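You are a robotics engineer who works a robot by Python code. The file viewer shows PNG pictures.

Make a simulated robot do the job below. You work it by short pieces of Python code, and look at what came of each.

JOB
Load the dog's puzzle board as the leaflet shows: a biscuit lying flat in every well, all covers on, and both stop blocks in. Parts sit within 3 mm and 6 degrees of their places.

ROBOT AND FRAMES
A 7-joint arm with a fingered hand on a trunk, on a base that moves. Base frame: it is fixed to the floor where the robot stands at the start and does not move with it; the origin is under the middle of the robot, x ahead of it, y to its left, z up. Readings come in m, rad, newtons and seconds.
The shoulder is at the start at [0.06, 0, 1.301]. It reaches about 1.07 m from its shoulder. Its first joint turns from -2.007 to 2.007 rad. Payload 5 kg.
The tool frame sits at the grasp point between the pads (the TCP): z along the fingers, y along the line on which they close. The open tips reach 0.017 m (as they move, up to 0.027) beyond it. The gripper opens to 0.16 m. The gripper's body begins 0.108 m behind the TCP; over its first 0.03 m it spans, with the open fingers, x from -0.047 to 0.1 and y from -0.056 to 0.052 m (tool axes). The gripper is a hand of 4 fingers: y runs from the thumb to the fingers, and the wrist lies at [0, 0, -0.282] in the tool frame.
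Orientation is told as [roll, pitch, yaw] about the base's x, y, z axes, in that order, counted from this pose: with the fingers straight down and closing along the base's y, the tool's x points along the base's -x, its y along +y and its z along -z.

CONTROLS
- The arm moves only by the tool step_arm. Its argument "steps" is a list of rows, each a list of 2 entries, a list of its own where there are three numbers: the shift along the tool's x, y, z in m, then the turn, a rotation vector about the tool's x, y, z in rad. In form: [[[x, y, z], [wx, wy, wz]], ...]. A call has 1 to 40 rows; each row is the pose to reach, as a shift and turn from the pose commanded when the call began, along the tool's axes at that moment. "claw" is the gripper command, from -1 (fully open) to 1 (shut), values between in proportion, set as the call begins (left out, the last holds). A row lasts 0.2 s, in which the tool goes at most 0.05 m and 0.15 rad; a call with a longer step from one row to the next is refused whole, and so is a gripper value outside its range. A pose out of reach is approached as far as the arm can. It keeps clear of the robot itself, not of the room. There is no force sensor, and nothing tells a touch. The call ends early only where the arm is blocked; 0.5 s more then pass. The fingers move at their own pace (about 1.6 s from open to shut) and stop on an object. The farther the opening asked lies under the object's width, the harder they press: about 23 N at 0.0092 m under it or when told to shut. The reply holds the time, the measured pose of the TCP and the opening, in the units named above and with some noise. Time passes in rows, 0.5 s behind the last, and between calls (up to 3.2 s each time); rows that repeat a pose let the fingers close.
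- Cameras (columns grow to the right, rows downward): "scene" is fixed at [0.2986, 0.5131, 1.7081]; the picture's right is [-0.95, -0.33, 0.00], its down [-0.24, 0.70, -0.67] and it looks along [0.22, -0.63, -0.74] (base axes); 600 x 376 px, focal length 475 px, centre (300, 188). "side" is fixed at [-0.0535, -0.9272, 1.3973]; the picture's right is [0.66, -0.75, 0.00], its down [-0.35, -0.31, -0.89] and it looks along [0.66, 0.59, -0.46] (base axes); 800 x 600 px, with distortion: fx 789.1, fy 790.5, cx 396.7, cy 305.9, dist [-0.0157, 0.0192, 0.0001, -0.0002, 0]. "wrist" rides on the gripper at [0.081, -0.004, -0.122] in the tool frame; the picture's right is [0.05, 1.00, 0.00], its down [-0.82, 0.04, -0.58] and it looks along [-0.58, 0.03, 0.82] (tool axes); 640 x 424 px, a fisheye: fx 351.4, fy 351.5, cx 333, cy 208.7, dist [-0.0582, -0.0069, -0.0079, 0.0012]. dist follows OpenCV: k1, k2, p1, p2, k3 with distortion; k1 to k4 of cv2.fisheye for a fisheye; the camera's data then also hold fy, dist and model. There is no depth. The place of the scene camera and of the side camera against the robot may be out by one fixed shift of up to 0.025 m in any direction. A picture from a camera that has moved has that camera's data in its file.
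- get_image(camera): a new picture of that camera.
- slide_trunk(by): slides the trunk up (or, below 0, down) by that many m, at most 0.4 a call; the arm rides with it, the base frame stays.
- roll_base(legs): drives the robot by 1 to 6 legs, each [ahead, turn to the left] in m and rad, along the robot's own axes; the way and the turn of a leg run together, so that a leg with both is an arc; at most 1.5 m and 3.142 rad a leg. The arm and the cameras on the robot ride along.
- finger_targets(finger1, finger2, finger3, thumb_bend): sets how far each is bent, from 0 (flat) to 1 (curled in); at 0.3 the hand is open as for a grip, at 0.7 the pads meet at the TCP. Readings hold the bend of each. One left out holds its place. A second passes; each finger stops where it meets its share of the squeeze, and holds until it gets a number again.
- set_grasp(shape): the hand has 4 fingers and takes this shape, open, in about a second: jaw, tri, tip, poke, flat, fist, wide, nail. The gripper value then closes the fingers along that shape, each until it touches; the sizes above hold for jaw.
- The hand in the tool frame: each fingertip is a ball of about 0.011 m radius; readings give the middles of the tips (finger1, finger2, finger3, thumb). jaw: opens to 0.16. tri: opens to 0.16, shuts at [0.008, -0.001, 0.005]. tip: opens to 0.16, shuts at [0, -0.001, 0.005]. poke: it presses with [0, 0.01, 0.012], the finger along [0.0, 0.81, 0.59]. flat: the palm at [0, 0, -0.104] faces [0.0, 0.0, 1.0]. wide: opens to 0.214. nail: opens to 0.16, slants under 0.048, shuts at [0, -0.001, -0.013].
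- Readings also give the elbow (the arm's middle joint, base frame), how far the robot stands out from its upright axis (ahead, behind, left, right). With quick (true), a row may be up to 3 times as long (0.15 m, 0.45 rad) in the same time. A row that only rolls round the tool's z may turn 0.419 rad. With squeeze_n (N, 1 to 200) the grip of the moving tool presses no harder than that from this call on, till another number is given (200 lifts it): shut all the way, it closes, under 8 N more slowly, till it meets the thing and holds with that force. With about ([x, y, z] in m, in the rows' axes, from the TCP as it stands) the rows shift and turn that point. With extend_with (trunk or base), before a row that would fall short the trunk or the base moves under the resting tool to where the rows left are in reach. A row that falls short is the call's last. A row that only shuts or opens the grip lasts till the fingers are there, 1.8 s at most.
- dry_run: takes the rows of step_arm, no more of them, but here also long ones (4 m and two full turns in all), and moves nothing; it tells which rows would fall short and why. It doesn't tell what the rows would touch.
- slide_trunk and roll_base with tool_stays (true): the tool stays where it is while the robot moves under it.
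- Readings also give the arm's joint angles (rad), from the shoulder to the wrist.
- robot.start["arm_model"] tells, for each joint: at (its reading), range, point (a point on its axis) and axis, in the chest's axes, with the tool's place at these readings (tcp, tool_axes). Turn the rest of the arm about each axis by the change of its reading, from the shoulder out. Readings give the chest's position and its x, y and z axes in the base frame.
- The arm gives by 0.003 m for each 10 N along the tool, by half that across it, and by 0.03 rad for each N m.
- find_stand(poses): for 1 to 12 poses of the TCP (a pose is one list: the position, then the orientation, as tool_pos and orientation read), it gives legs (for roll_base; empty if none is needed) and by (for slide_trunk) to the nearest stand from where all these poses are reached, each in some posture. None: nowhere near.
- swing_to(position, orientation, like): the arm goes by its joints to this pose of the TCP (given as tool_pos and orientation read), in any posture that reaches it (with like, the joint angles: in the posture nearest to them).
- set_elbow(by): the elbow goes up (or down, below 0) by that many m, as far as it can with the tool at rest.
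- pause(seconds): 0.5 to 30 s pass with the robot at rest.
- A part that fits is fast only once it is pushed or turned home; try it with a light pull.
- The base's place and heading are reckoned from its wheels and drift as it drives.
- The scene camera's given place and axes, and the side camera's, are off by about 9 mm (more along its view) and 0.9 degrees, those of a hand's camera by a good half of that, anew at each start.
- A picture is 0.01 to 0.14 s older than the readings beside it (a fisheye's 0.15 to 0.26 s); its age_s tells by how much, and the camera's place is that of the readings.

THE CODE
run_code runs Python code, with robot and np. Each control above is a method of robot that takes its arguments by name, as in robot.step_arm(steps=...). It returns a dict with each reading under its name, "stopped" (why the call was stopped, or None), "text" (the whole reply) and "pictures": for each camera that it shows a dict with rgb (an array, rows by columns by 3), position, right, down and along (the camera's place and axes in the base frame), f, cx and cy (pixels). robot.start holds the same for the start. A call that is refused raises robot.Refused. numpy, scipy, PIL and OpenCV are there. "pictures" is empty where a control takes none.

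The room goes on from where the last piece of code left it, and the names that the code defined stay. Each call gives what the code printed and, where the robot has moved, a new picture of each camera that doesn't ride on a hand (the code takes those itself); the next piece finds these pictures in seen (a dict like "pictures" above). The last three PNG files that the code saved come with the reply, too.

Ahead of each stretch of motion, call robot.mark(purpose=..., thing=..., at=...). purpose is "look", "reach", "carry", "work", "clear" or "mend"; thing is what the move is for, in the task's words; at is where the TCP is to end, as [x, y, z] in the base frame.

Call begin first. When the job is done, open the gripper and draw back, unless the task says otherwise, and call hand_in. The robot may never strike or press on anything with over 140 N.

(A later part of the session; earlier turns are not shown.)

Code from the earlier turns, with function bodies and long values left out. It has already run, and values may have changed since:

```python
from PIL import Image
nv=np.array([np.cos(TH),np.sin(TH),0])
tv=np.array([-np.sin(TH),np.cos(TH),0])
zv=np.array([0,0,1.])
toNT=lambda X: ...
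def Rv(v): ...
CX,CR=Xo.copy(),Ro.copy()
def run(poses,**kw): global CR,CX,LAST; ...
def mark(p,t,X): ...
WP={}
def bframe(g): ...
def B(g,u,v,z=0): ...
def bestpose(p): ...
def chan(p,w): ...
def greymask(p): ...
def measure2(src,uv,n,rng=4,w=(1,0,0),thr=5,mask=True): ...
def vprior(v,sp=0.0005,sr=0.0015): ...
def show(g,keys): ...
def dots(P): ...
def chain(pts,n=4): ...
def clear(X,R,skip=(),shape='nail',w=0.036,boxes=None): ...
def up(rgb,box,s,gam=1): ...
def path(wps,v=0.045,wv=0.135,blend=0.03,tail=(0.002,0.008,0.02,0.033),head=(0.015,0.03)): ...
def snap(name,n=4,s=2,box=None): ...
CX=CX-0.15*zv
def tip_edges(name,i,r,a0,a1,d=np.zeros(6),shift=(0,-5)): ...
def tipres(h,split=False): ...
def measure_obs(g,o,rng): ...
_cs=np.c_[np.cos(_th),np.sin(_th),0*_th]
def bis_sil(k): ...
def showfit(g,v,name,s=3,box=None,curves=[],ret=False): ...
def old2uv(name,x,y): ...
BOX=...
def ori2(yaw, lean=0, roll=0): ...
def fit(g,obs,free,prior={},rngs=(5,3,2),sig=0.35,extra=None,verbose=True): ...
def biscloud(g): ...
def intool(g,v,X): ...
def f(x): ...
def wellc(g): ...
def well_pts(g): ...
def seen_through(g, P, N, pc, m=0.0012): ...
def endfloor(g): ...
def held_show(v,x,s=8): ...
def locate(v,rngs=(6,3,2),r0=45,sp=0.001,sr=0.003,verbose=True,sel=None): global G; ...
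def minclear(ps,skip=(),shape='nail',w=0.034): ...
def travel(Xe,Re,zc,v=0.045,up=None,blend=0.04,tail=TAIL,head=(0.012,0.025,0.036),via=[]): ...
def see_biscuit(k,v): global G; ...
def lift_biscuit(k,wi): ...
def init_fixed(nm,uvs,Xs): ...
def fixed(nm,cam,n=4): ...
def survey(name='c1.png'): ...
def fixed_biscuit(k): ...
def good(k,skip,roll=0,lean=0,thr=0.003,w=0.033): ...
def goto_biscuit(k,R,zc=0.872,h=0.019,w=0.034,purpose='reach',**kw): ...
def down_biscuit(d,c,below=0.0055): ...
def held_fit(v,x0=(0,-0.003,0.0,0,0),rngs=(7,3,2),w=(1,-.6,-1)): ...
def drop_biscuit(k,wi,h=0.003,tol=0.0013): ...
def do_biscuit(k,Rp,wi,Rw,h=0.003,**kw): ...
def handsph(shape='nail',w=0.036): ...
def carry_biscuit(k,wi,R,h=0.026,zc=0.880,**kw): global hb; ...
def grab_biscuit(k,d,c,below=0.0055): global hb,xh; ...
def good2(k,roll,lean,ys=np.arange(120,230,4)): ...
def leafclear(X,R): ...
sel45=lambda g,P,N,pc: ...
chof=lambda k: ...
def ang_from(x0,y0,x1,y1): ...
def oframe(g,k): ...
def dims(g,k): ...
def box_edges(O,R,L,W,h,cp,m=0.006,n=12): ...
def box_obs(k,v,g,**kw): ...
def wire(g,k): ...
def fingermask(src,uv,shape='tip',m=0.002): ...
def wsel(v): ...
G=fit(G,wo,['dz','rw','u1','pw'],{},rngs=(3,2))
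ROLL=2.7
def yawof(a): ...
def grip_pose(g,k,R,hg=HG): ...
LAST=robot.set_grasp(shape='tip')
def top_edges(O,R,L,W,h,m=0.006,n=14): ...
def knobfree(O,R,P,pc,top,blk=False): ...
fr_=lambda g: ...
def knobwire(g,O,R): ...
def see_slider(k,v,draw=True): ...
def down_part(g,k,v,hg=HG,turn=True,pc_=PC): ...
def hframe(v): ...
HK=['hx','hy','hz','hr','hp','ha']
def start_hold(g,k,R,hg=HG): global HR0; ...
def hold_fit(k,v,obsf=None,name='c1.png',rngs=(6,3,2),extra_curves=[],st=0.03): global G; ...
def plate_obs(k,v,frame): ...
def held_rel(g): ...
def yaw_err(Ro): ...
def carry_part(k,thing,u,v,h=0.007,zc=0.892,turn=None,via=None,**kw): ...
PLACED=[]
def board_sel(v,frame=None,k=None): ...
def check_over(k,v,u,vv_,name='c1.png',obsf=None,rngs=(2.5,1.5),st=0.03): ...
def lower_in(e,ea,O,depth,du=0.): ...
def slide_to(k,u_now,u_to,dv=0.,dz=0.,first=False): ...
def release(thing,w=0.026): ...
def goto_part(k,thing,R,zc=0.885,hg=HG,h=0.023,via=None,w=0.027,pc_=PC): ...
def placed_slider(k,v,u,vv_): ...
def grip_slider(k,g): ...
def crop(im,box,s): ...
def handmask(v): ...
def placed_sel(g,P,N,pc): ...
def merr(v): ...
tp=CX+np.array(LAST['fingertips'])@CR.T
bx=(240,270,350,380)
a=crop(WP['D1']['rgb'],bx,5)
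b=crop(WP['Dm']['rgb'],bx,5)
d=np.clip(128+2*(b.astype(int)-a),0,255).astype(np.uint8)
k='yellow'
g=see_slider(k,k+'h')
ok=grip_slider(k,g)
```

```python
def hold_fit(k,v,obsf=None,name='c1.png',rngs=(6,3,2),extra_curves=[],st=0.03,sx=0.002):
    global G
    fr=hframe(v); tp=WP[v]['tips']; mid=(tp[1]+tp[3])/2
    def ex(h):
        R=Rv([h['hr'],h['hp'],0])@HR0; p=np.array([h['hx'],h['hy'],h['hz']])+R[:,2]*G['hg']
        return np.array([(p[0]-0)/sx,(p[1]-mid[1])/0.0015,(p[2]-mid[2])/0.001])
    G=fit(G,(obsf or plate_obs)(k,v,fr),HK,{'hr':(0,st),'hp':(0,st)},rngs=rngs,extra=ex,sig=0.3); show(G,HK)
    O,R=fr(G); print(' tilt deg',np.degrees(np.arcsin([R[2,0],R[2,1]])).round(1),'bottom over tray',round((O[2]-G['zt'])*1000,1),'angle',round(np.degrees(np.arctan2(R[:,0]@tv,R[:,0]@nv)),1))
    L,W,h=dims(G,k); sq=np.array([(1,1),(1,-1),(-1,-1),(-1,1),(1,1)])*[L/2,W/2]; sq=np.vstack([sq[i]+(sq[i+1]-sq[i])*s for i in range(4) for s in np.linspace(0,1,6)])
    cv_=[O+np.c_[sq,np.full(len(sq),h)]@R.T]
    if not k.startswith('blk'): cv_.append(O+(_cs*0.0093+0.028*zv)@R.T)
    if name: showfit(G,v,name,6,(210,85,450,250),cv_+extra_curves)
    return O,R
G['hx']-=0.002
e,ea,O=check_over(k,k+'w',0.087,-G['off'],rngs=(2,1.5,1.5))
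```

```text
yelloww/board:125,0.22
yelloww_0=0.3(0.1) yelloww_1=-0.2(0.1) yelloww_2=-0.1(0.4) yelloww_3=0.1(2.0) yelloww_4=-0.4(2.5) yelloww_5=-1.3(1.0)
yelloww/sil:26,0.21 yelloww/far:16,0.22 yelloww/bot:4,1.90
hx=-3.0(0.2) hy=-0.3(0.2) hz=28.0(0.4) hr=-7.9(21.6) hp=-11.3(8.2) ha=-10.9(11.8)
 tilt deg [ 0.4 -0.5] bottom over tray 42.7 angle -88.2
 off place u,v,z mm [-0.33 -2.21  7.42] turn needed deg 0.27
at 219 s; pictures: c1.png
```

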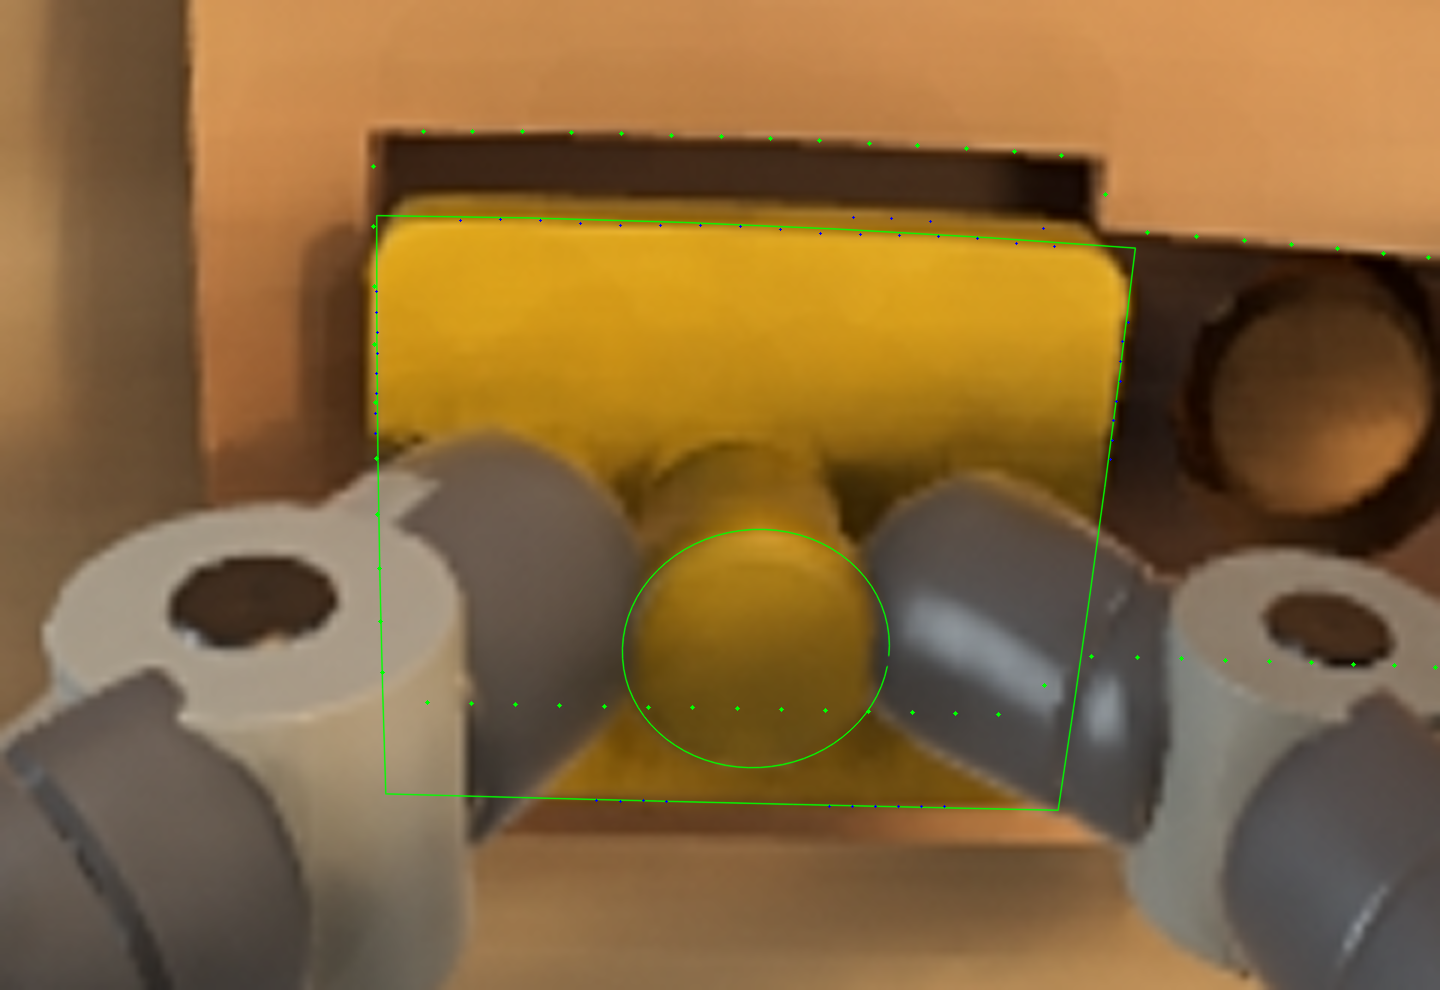

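```python
print(CX[2]); lower_in(e,ea,O,CX[2]-0.8368-e[2],du=0.0002)
e,ea,O=check_over(k,k+'i',0.087,-G['off'],rngs=(2,1.5)); print(merr(k+'i'))
```

```text
0.8557804645398914
t 220.8 at [0.6226 0.3258 0.8374] err mm [ 0.  -0.1  0.6] mrad [ 0. -4. -2.] w 0.0159 q [-1.19, 0.794, -0.08, 1.656, -0.258, 0.763, 2.145] chest 1.1514
yellowi/board:105,0.25
yellowi_0=-0.8(0.1) yellowi_1=-0.4(0.1) yellowi_2=2.3(0.3) yellowi_3=-1.2(1.9) yellowi_4=-0.7(2.5) yellowi_5=-1.5(1.1)
yellowi/sil:23,0.10 yellowi/far:16,0.15
hx=-2.9(0.2) hy=-0.1(0.2) hz=28.3(0.4) hr=-15.4(21.6) hp=6.9(8.0) ha=-5.7(11.4)
 tilt deg [0.9 0.6] bottom over tray 25.5 angle -87.8
 off place u,v,z mm [-0.29 -0.4  -9.75] turn needed deg -0.13
[0.4 0.5 0.8]
at 221 s; pictures: scene, side, c1.png
```

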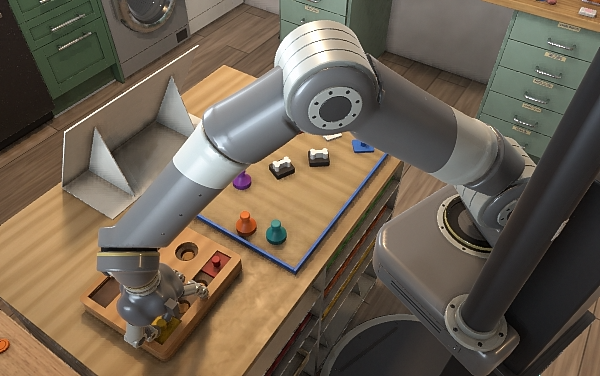

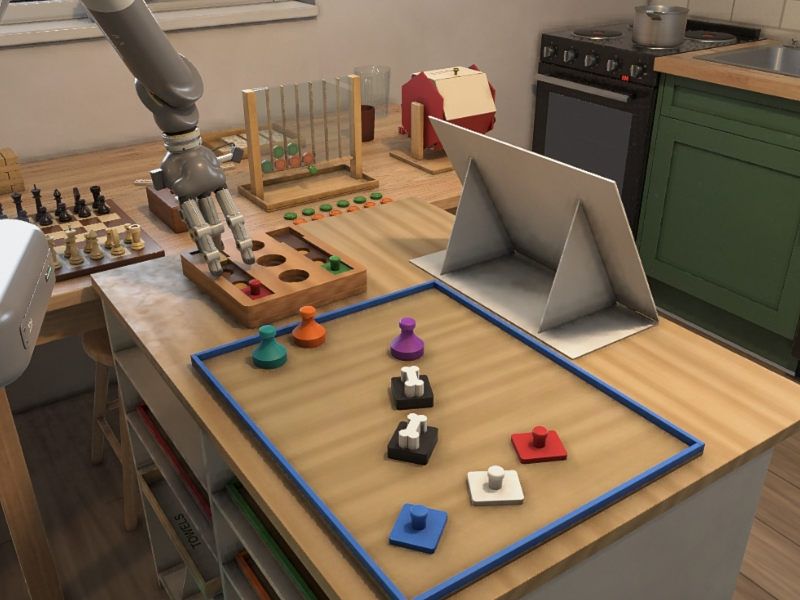

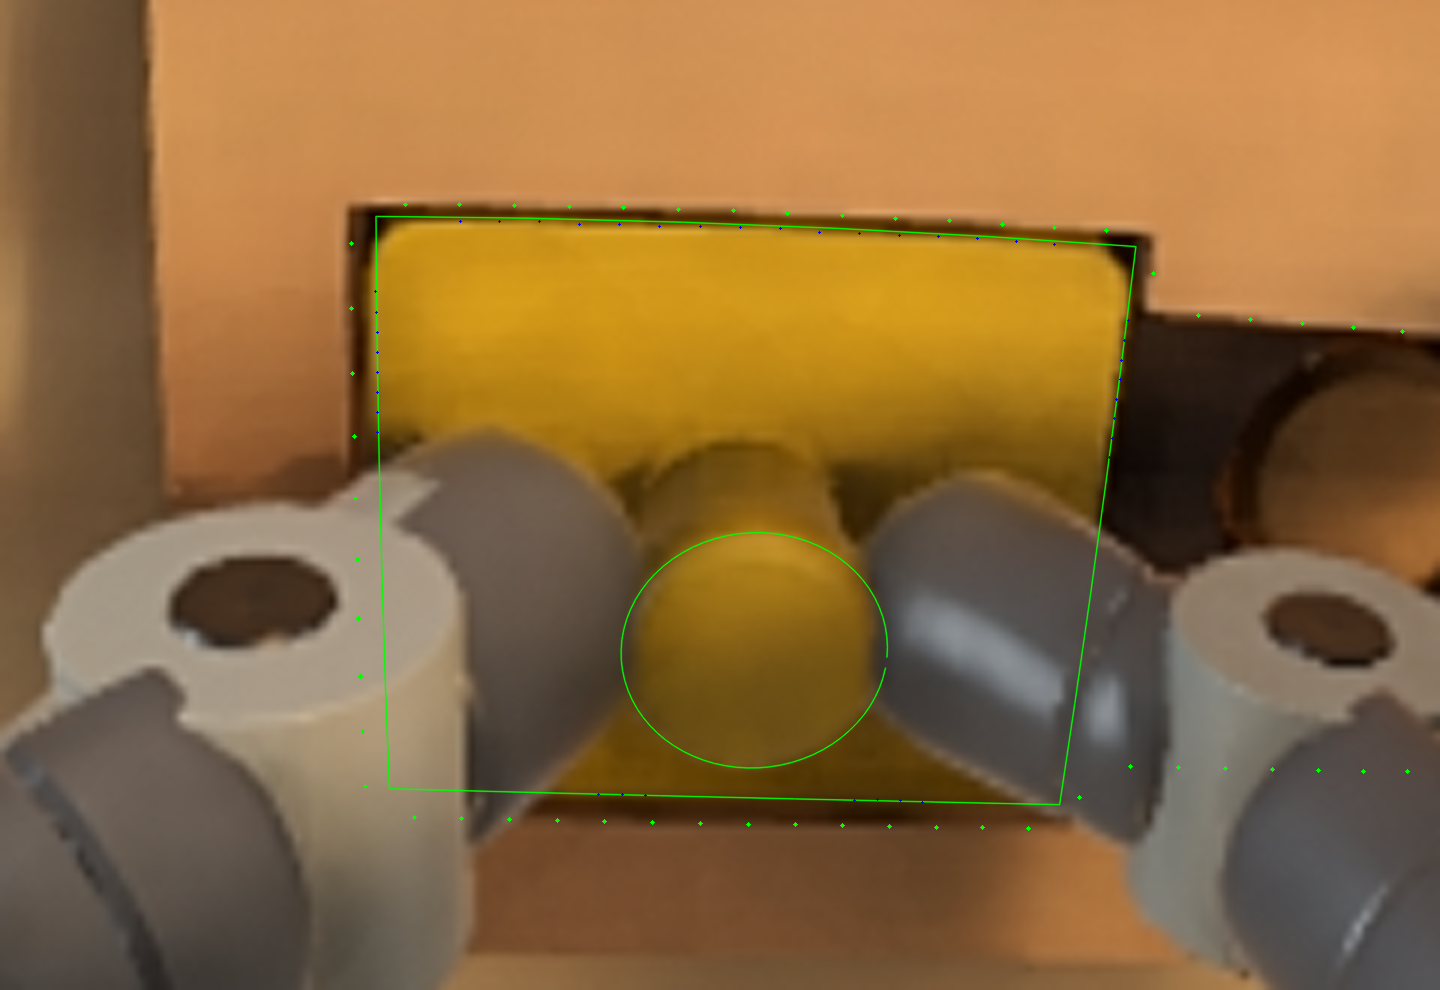

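```python
e,ea,O=check_over(k,k+'j',0.087,-G['off'],rngs=(2,1.5)); print(merr(k+'j'), robot.get_image(camera='wrist')['pictures']['wrist'].get('age_s'))
cd=fixed('Dm','side',6)
bx=(180,215,290,305); Image.fromarray(crop(WP['Dm']['rgb'],bx,8)).save('c2.png')
```

```text
yellowj/board:105,0.25
yellowj_0=-0.8(0.1) yellowj_1=-0.4(0.1) yellowj_2=2.3(0.3) yellowj_3=-1.2(1.9) yellowj_4=-0.7(2.5) yellowj_5=-1.6(1.1)
yellowj/sil:23,0.15 yellowj/far:16,0.15
hx=-2.8(0.2) hy=-0.2(0.2) hz=28.3(0.4) hr=-14.9(21.7) hp=7.1(8.0) ha=-6.2(11.5)
 tilt deg [0.9 0.6] bottom over tray 25.5 angle -87.8
 off place u,v,z mm [-0.28 -0.39 -9.73] turn needed deg -0.1
[0.4 0.5 0.8] 0.243
at 221 s; pictures: c1.png, c2.png
```

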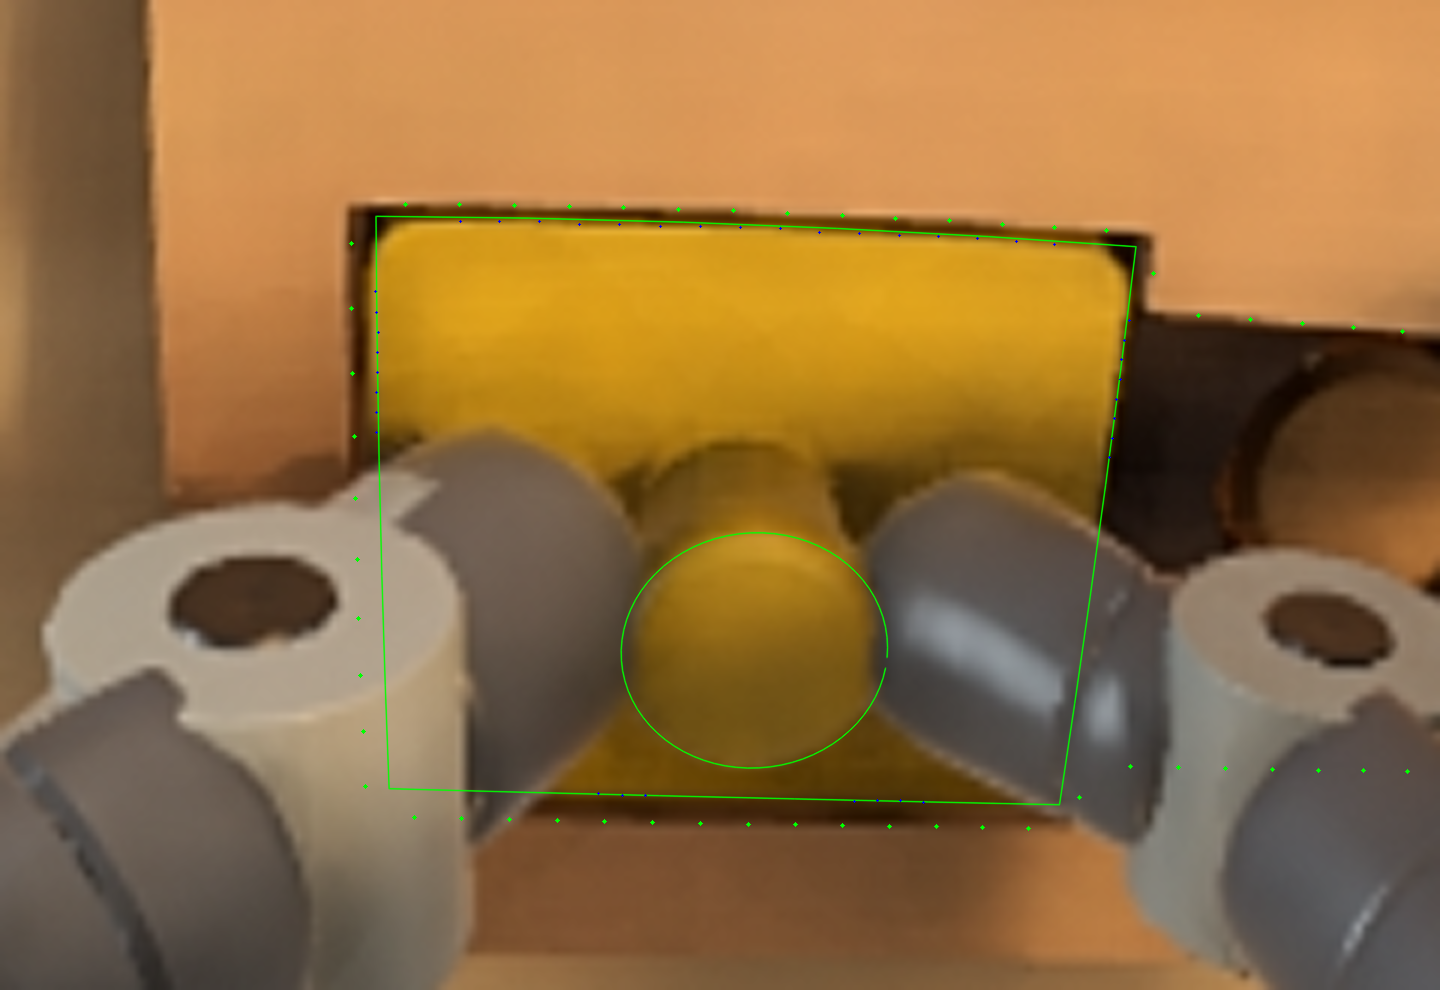

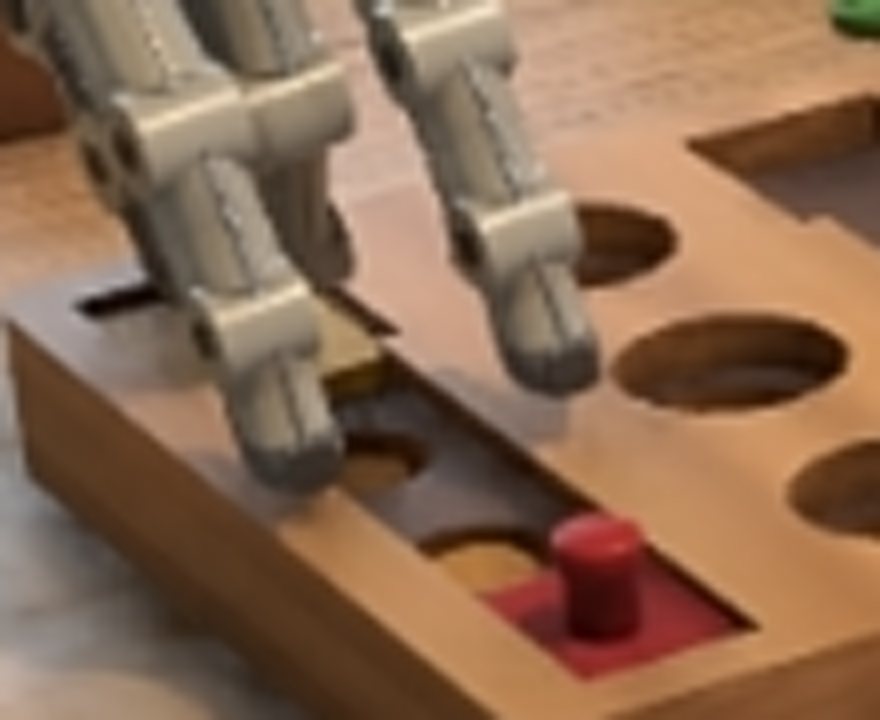

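```python
def placed_clear(X,R,shape='tipH',w=0.016,skip=None):
    S=handsph(shape,w); Pw=X+S[:,:3]@R.T; best=(9,'')
    for i,(pu,pv,ty) in enumerate(PLACED):
        if i==skip: continue
        c=B(G,pu,pv,-G['dz'])[0]; Ob,U,V=bframe(G); q=Pw-c; z=q[:,2]
        if ty=='k': d=np.sqrt(np.maximum(np.abs(q@U)-0.023,0)**2+np.maximum(np.abs(q@V)-0.013,0)**2+np.maximum(z-0.037,0)**2)-S[:,3]
        else: d=np.min([np.hypot(np.maximum(np.hypot(q[:,0],q[:,1])-r_,0),np.maximum(z-h,0))-S[:,3] for r_,h in({'s':[(0.0095,0.029)],'c':[(0.025,0.016),(0.018,0.028),(0.012,0.061)]}[ty])],0)
        best=min(best,(round(float(d.min()),4),'%s%d'%(ty,i)))
    return best
Ob,U,V=bframe(G); print([placed_clear(CX-s*U,CR) for s in(0.06,0.09,0.116)],clear(CX-0.116*U,CR,[],'tip',0.026,boxes=[]))
mark('work','yellow slider',CX-0.116*U)
X0=CX-0.5*e[1]*V-0.0002*zv
run([(X0-s*U,CR) for s in(0.001,0.005,0.010,0.012)])
e,ea,O=check_over(k,k+'k',0.075,-G['off'],rngs=(2,1.5)); print(merr(k+'k'))
```

```text
[(0.0111, 's1'), (0.0117, 's1'), (0.0089, 's1')] (np.float64(0.04882748205569583), 'orange')
t 221.8 at [0.6238 0.3147 0.8373] err mm [0.6 0.7 0.7] mrad [ 2. -4. -1.] w 0.0159 q [-1.157, 0.778, -0.058, 1.686, -0.281, 0.742, 2.154] chest 1.1503
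yellowk/board:115,0.27
yellowk_0=1.1(0.1) yellowk_1=1.3(0.1) yellowk_2=-0.6(0.2) yellowk_3=-1.0(1.6) yellowk_4=-0.2(2.3) yellowk_5=-0.8(1.0)
yellowk/sil:20,0.19
hx=-3.4(0.5) hy=-0.3(0.3) hz=28.3(0.5) hr=-12.0(24.4) hp=-2.2(24.7) ha=-9.3(19.1)
 tilt deg [0.7 0. ] bottom over tray 22.5 angle -87.9
 off place u,v,z mm [  1.82   0.5  -12.77] turn needed deg -0.0
[0.  0.4 0.9]
at 222 s; pictures: scene, side, c1.png
```

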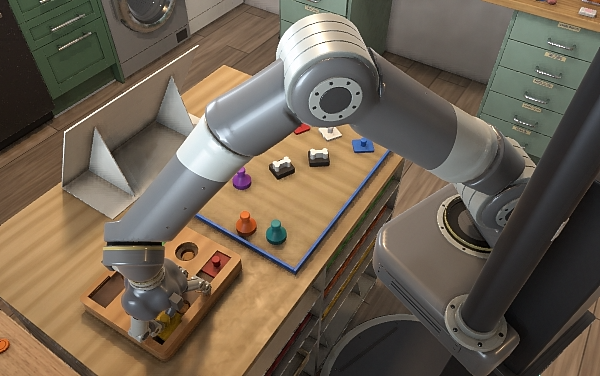

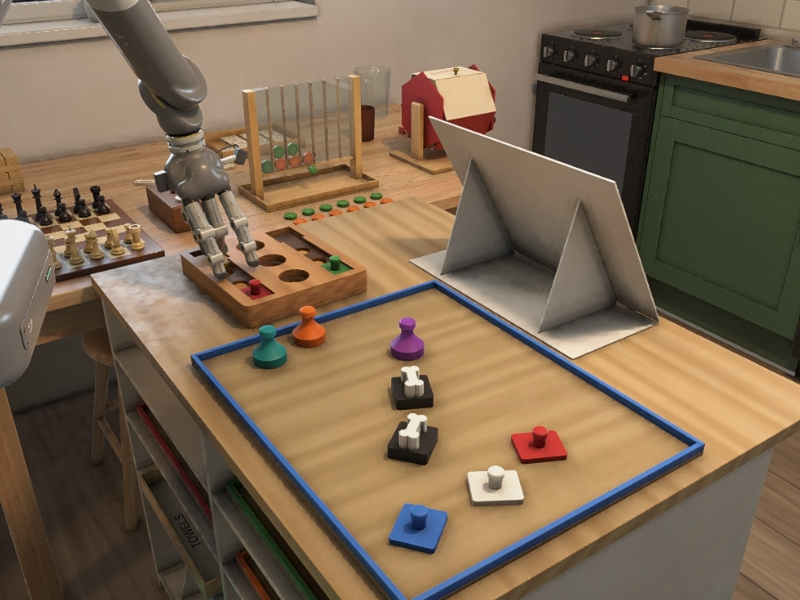

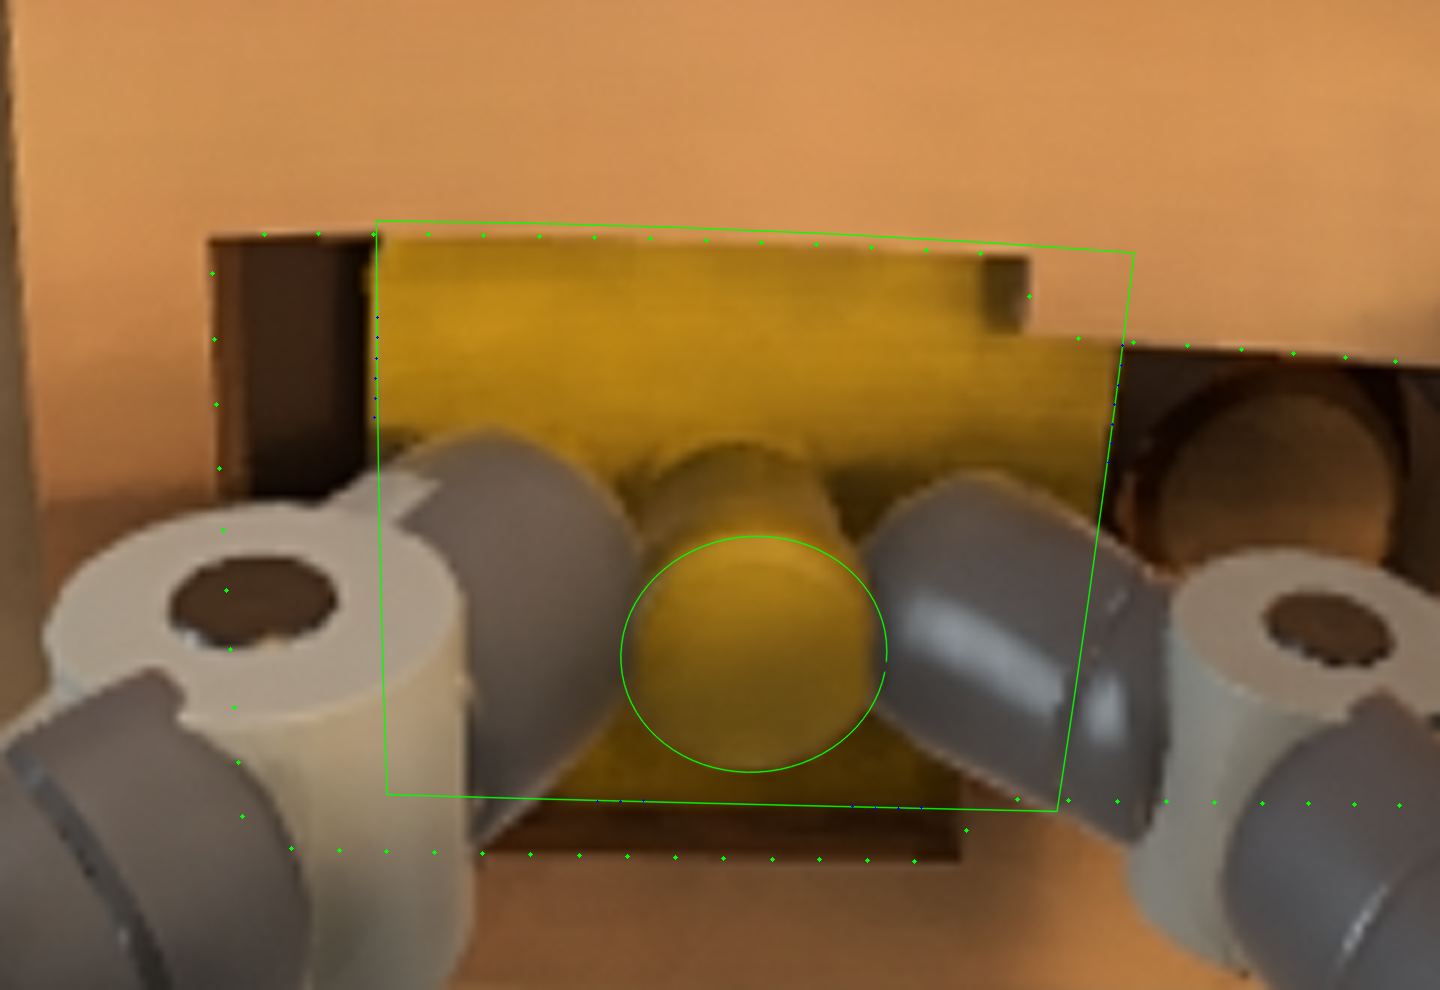

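```python
slide_to(k,0.0757,-0.029,dv=-0.0005,dz=0.0005)
e,ea,O=check_over(k,k+'l',-0.029,-G['off'],rngs=(2,1.5)); print(merr(k+'l'))
```

```text
t 223.9 at [0.6281 0.2104 0.8381] err mm [1.5 1.1 1. ] mrad [ 0.  1. -0.] w 0.0154 q [-1.012, 0.672, -0.063, 1.906, -0.244, 0.597, 2.049] chest 1.1503
yellowl/board:106,0.33
yellowl_0=-0.0(0.1) yellowl_1=0.7(0.1) yellowl_2=-0.9(0.2) yellowl_3=0.5(1.7) yellowl_4=-1.2(2.4) yellowl_5=-0.4(0.9)
yellowl/sil:16,0.18
hx=-0.8(0.6) hy=-0.5(0.3) hz=28.3(0.5) hr=-15.3(26.8) hp=20.4(24.6) ha=4.7(21.8)
 tilt deg [0.8 1.2] bottom over tray 23.0 angle -87.0
 off place u,v,z mm [  0.68   1.72 -12.29] turn needed deg -0.88
[0.4 0.6 1.2]
at 224 s; pictures: scene, side, c1.png
```

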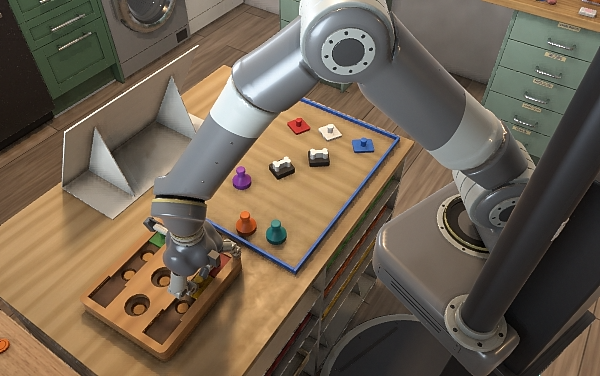

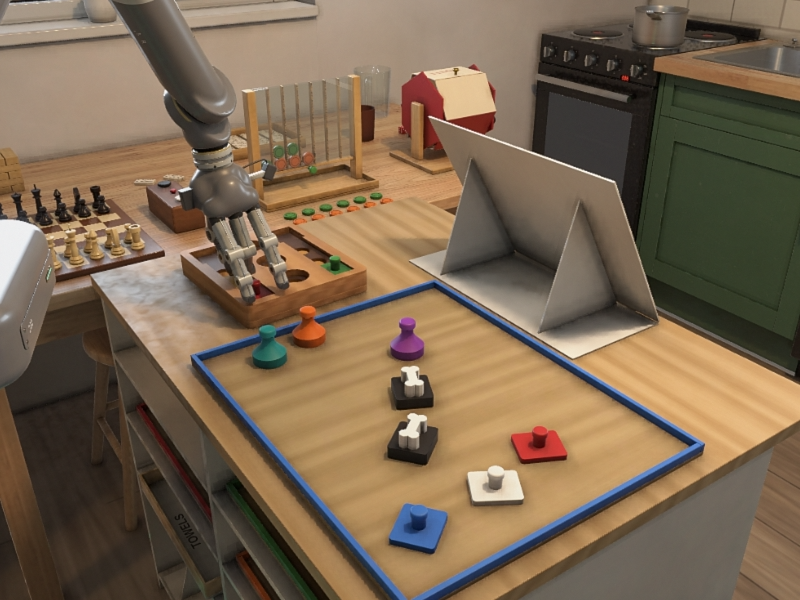

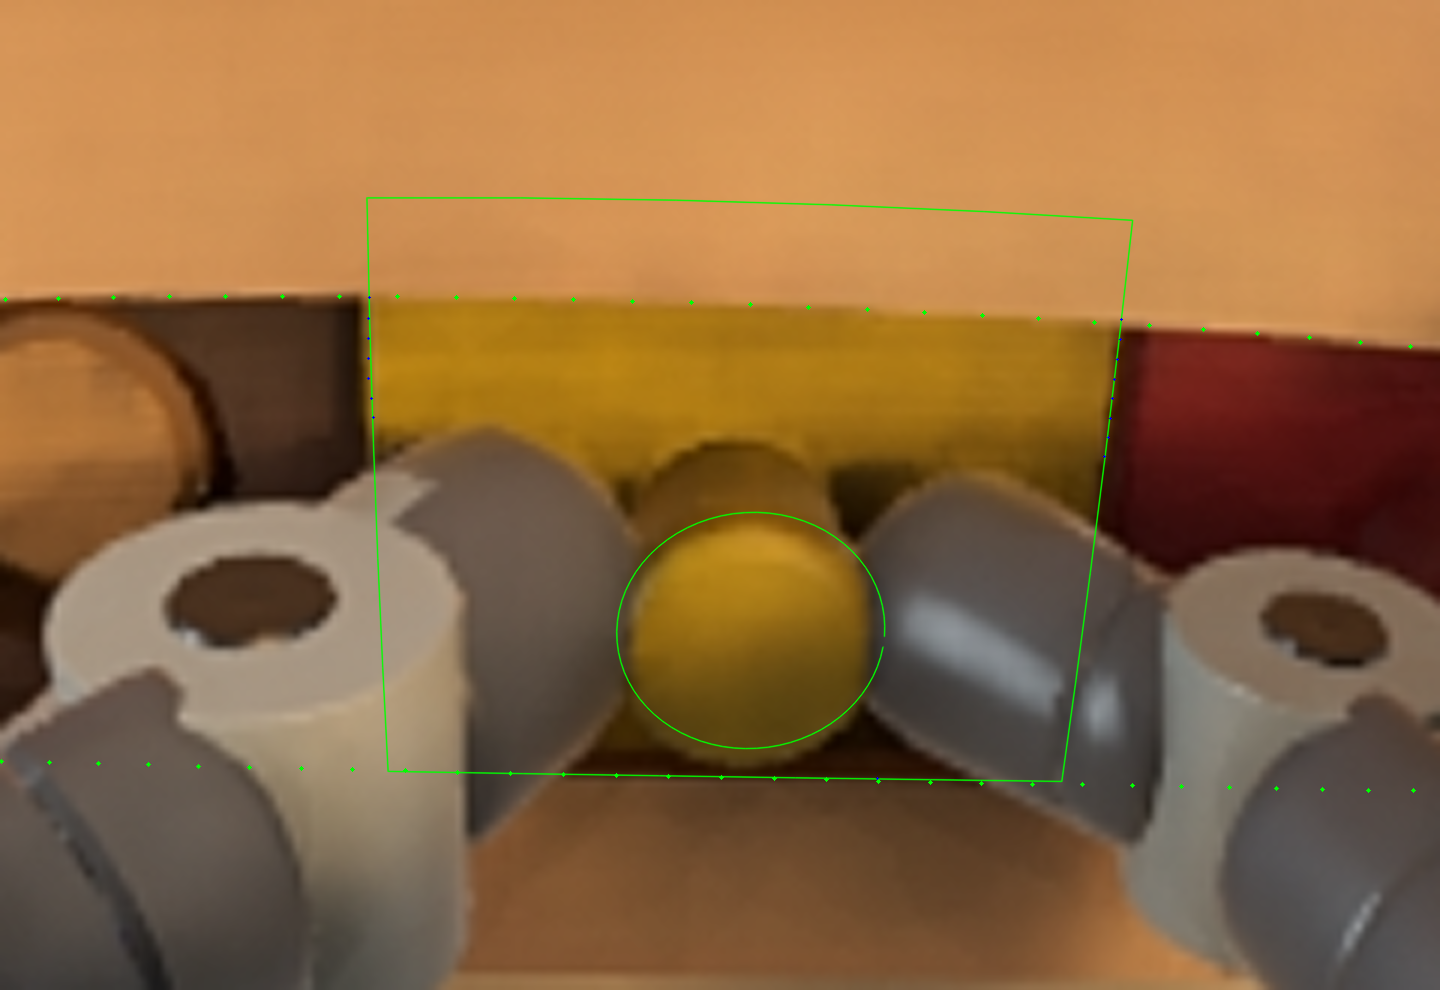

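```python
release('yellow slider'); PLACED.append((-0.029,-G['off'],'s')); snap(k+'y',3,0); placed_slider(k,k+'y',-0.029,-G['off'])
k='red1'
goto_part(k,'red slider',ori2(yawof(G[k+'a'])+180,5,ROLL),zc=0.885,w=0.026)
g=see_slider(k,k+'h')
```

```text
t 225.0 at [0.6265 0.2104 0.8375] err mm [-0.   1.1  0.4] mrad [-1.  1. -0.] w 0.0245 q [-1.012, 0.674, -0.065, 1.906, -0.244, 0.599, 2.049] chest 1.1503
[[0.0299, 0.0942, 0.0047], [0.0003, 0.0221, 0.0056], [-0.03, 0.0953, 0.0039], [-0.0005, -0.0247, 0.0046]]
yellow rests at u -28.8 place -29.0
22 rows (np.float64(0.019691664301981996), 'orange') leaf 0.18100320352327454 grip (np.float64(0.02671887770928601), 'box3') (np.float64(0.022807664817912725), 'box3') every row is in reach

t 229.7 at [ 0.7552 -0.3749  0.8385] err mm [ 1.1  1.2 -0. ] mrad [-2. -1. -3.] w 0.0265 q [0.358, 0.932, 0.298, 1.41, -0.452, 0.923, -0.182] chest 1.1501
red1h/sil:44,0.15 red1h/far:16,0.20
red1 from map mm/mrad [np.float64(-0.8), np.float64(1.2), np.float64(-3.9)]
at 230 s; pictures: scene, side, c1.png
```

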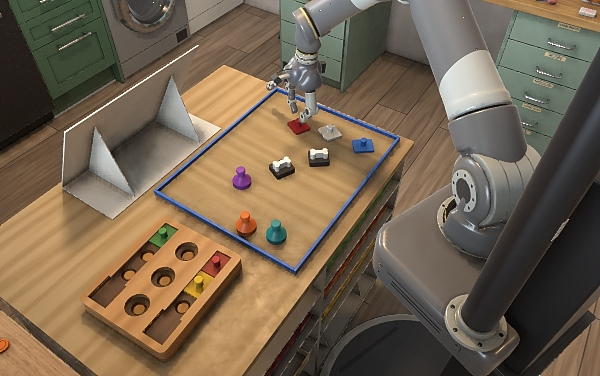

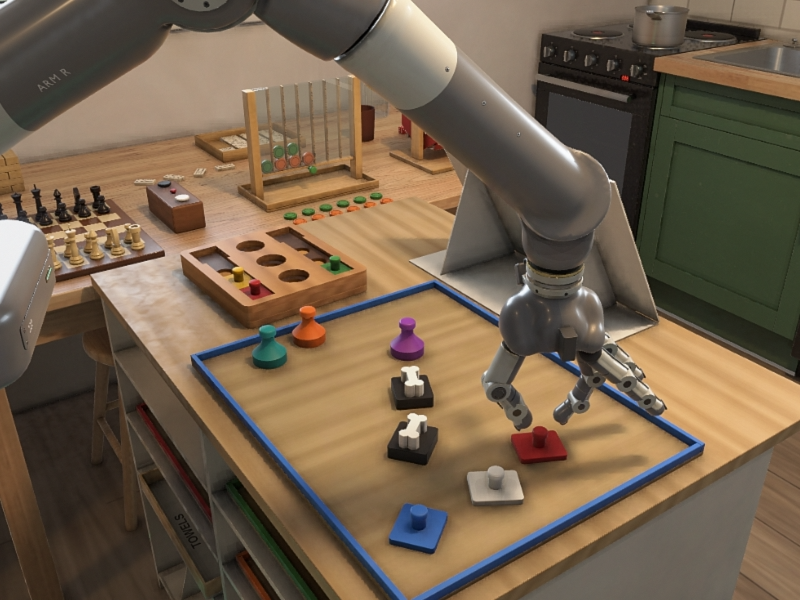

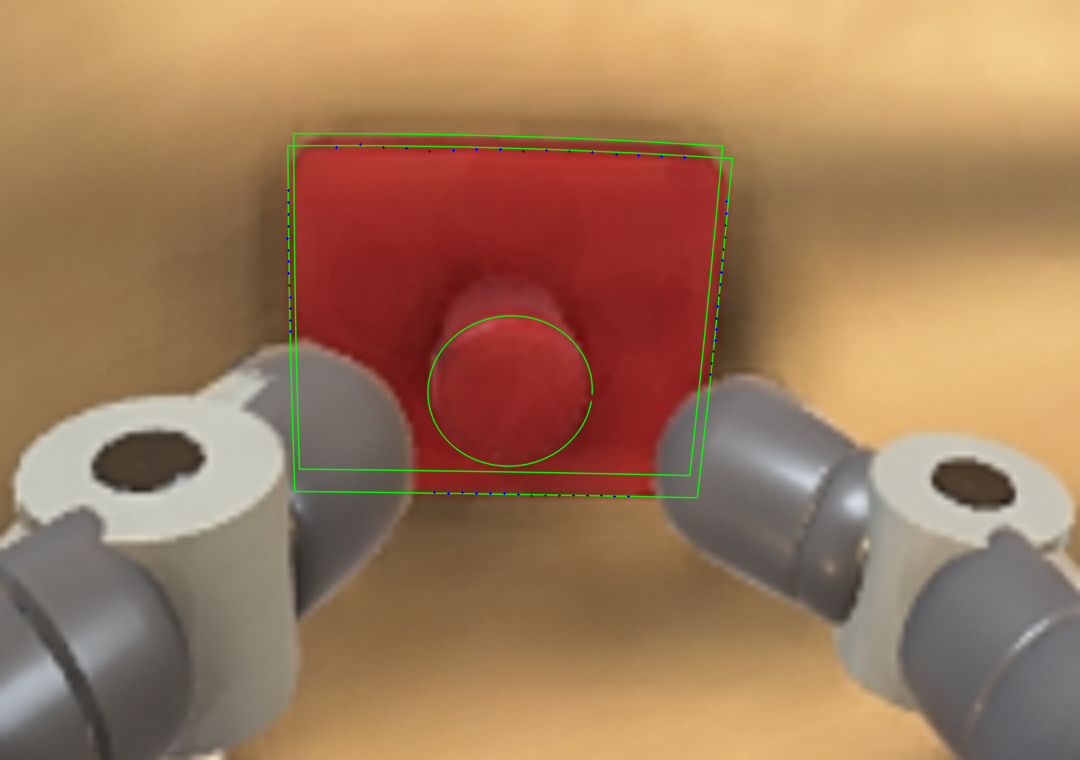

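```python
def grip_slider(k,g):
    down_part(g,k,k+'h'); start_hold(g,k,CR); print('expect',[round(G[a]*1000,1) for a in('hx','hy','hz')])
    run([(CX,CR)],claw=1,squeeze_n=10); print(LAST['fingertips']); snap(k+'g',3,0); hold_fit(k,k+'g',name='c2.png',rngs=(2.5,2,1.5)); return 0.011<LAST['gripper_width']<0.018
ok=grip_slider(k,g); print(ok)
if ok:
    carry_part(k,'red slider',0.087,G['off'],h=0.007,turn=-62)
    e,ea,O=check_over(k,k+'w',0.087,G['off']); print(merr(k+'w'))
```

```text
t 230.8 at [ 0.7549 -0.3768  0.8158] err mm [ 1.5 -1.4  0.1] mrad [-1.  1.  3.] w 0.0265 q [0.353, 0.969, 0.291, 1.407, -0.447, 0.881, -0.169] chest 1.1501
expect [np.float64(-2.2), np.float64(-2.2), np.float64(29.7)]
t 232.3 at [ 0.7549 -0.3768  0.8161] err mm [ 1.5 -1.4  0.4] mrad [-2. -1.  3.] w 0.015 q [0.353, 0.969, 0.291, 1.407, -0.447, 0.881, -0.169] chest 1.1501
[[0.0303, 0.1098, -0.0028], [0.0, 0.0187, 0.0058], [-0.0297, 0.1099, -0.004], [-0.0011, -0.0192, 0.0037]]
red1g/sil:26,0.17 red1g/far:7,0.55 red1g/bot:16,0.27
hx=-2.7(0.2) hy=-0.7(0.2) hz=28.4(0.4) hr=-0.3(20.8) hp=1.6(9.1) ha=-2.6(11.2)
 tilt deg [0.1 0.1] bottom over tray 1.8 angle -26.5
True
26 rows, turn -61.3 (np.float64(0.01727476167208485), 'box4') leaf 0.11988225464688548 every row is in reach

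t 238.0 at [0.7739 0.3313 0.8574] err mm [-0.   0.2  0.9] mrad [ 2. -3.  5.] w 0.0148 q [-1.012, 1.033, -0.051, 1.108, -0.356, 1.112, 1.881] chest 1.1515
[[0.0303, 0.0945, 0.0039], [0.0, 0.0187, 0.0058], [-0.0302, 0.0941, 0.0056], [-0.0011, -0.0192, 0.0037]]
red1w/board:147,0.23
red1w_0=-0.3(0.1) red1w_1=0.1(0.2) red1w_2=-0.5(0.4) red1w_3=-1.1(2.1) red1w_4=-1.3(1.9) red1w_5=-1.0(1.4)
red1w/sil:26,0.13 red1w/far:16,0.18 red1w/bot:13,0.73
hx=-2.6(0.2) hy=-0.4(0.2) hz=28.8(0.3) hr=-13.3(20.7) hp=0.5(7.9) ha=-10.1(10.6)
 tilt deg [0.7 0.2] bottom over tray 42.0 angle -88.3
 off place u,v,z mm [-0.29 -0.29  6.75] turn needed deg 0.38
[-0.3 -0.1  1. ]
at 238 s; pictures: scene, side, c2.png, c1.png
```

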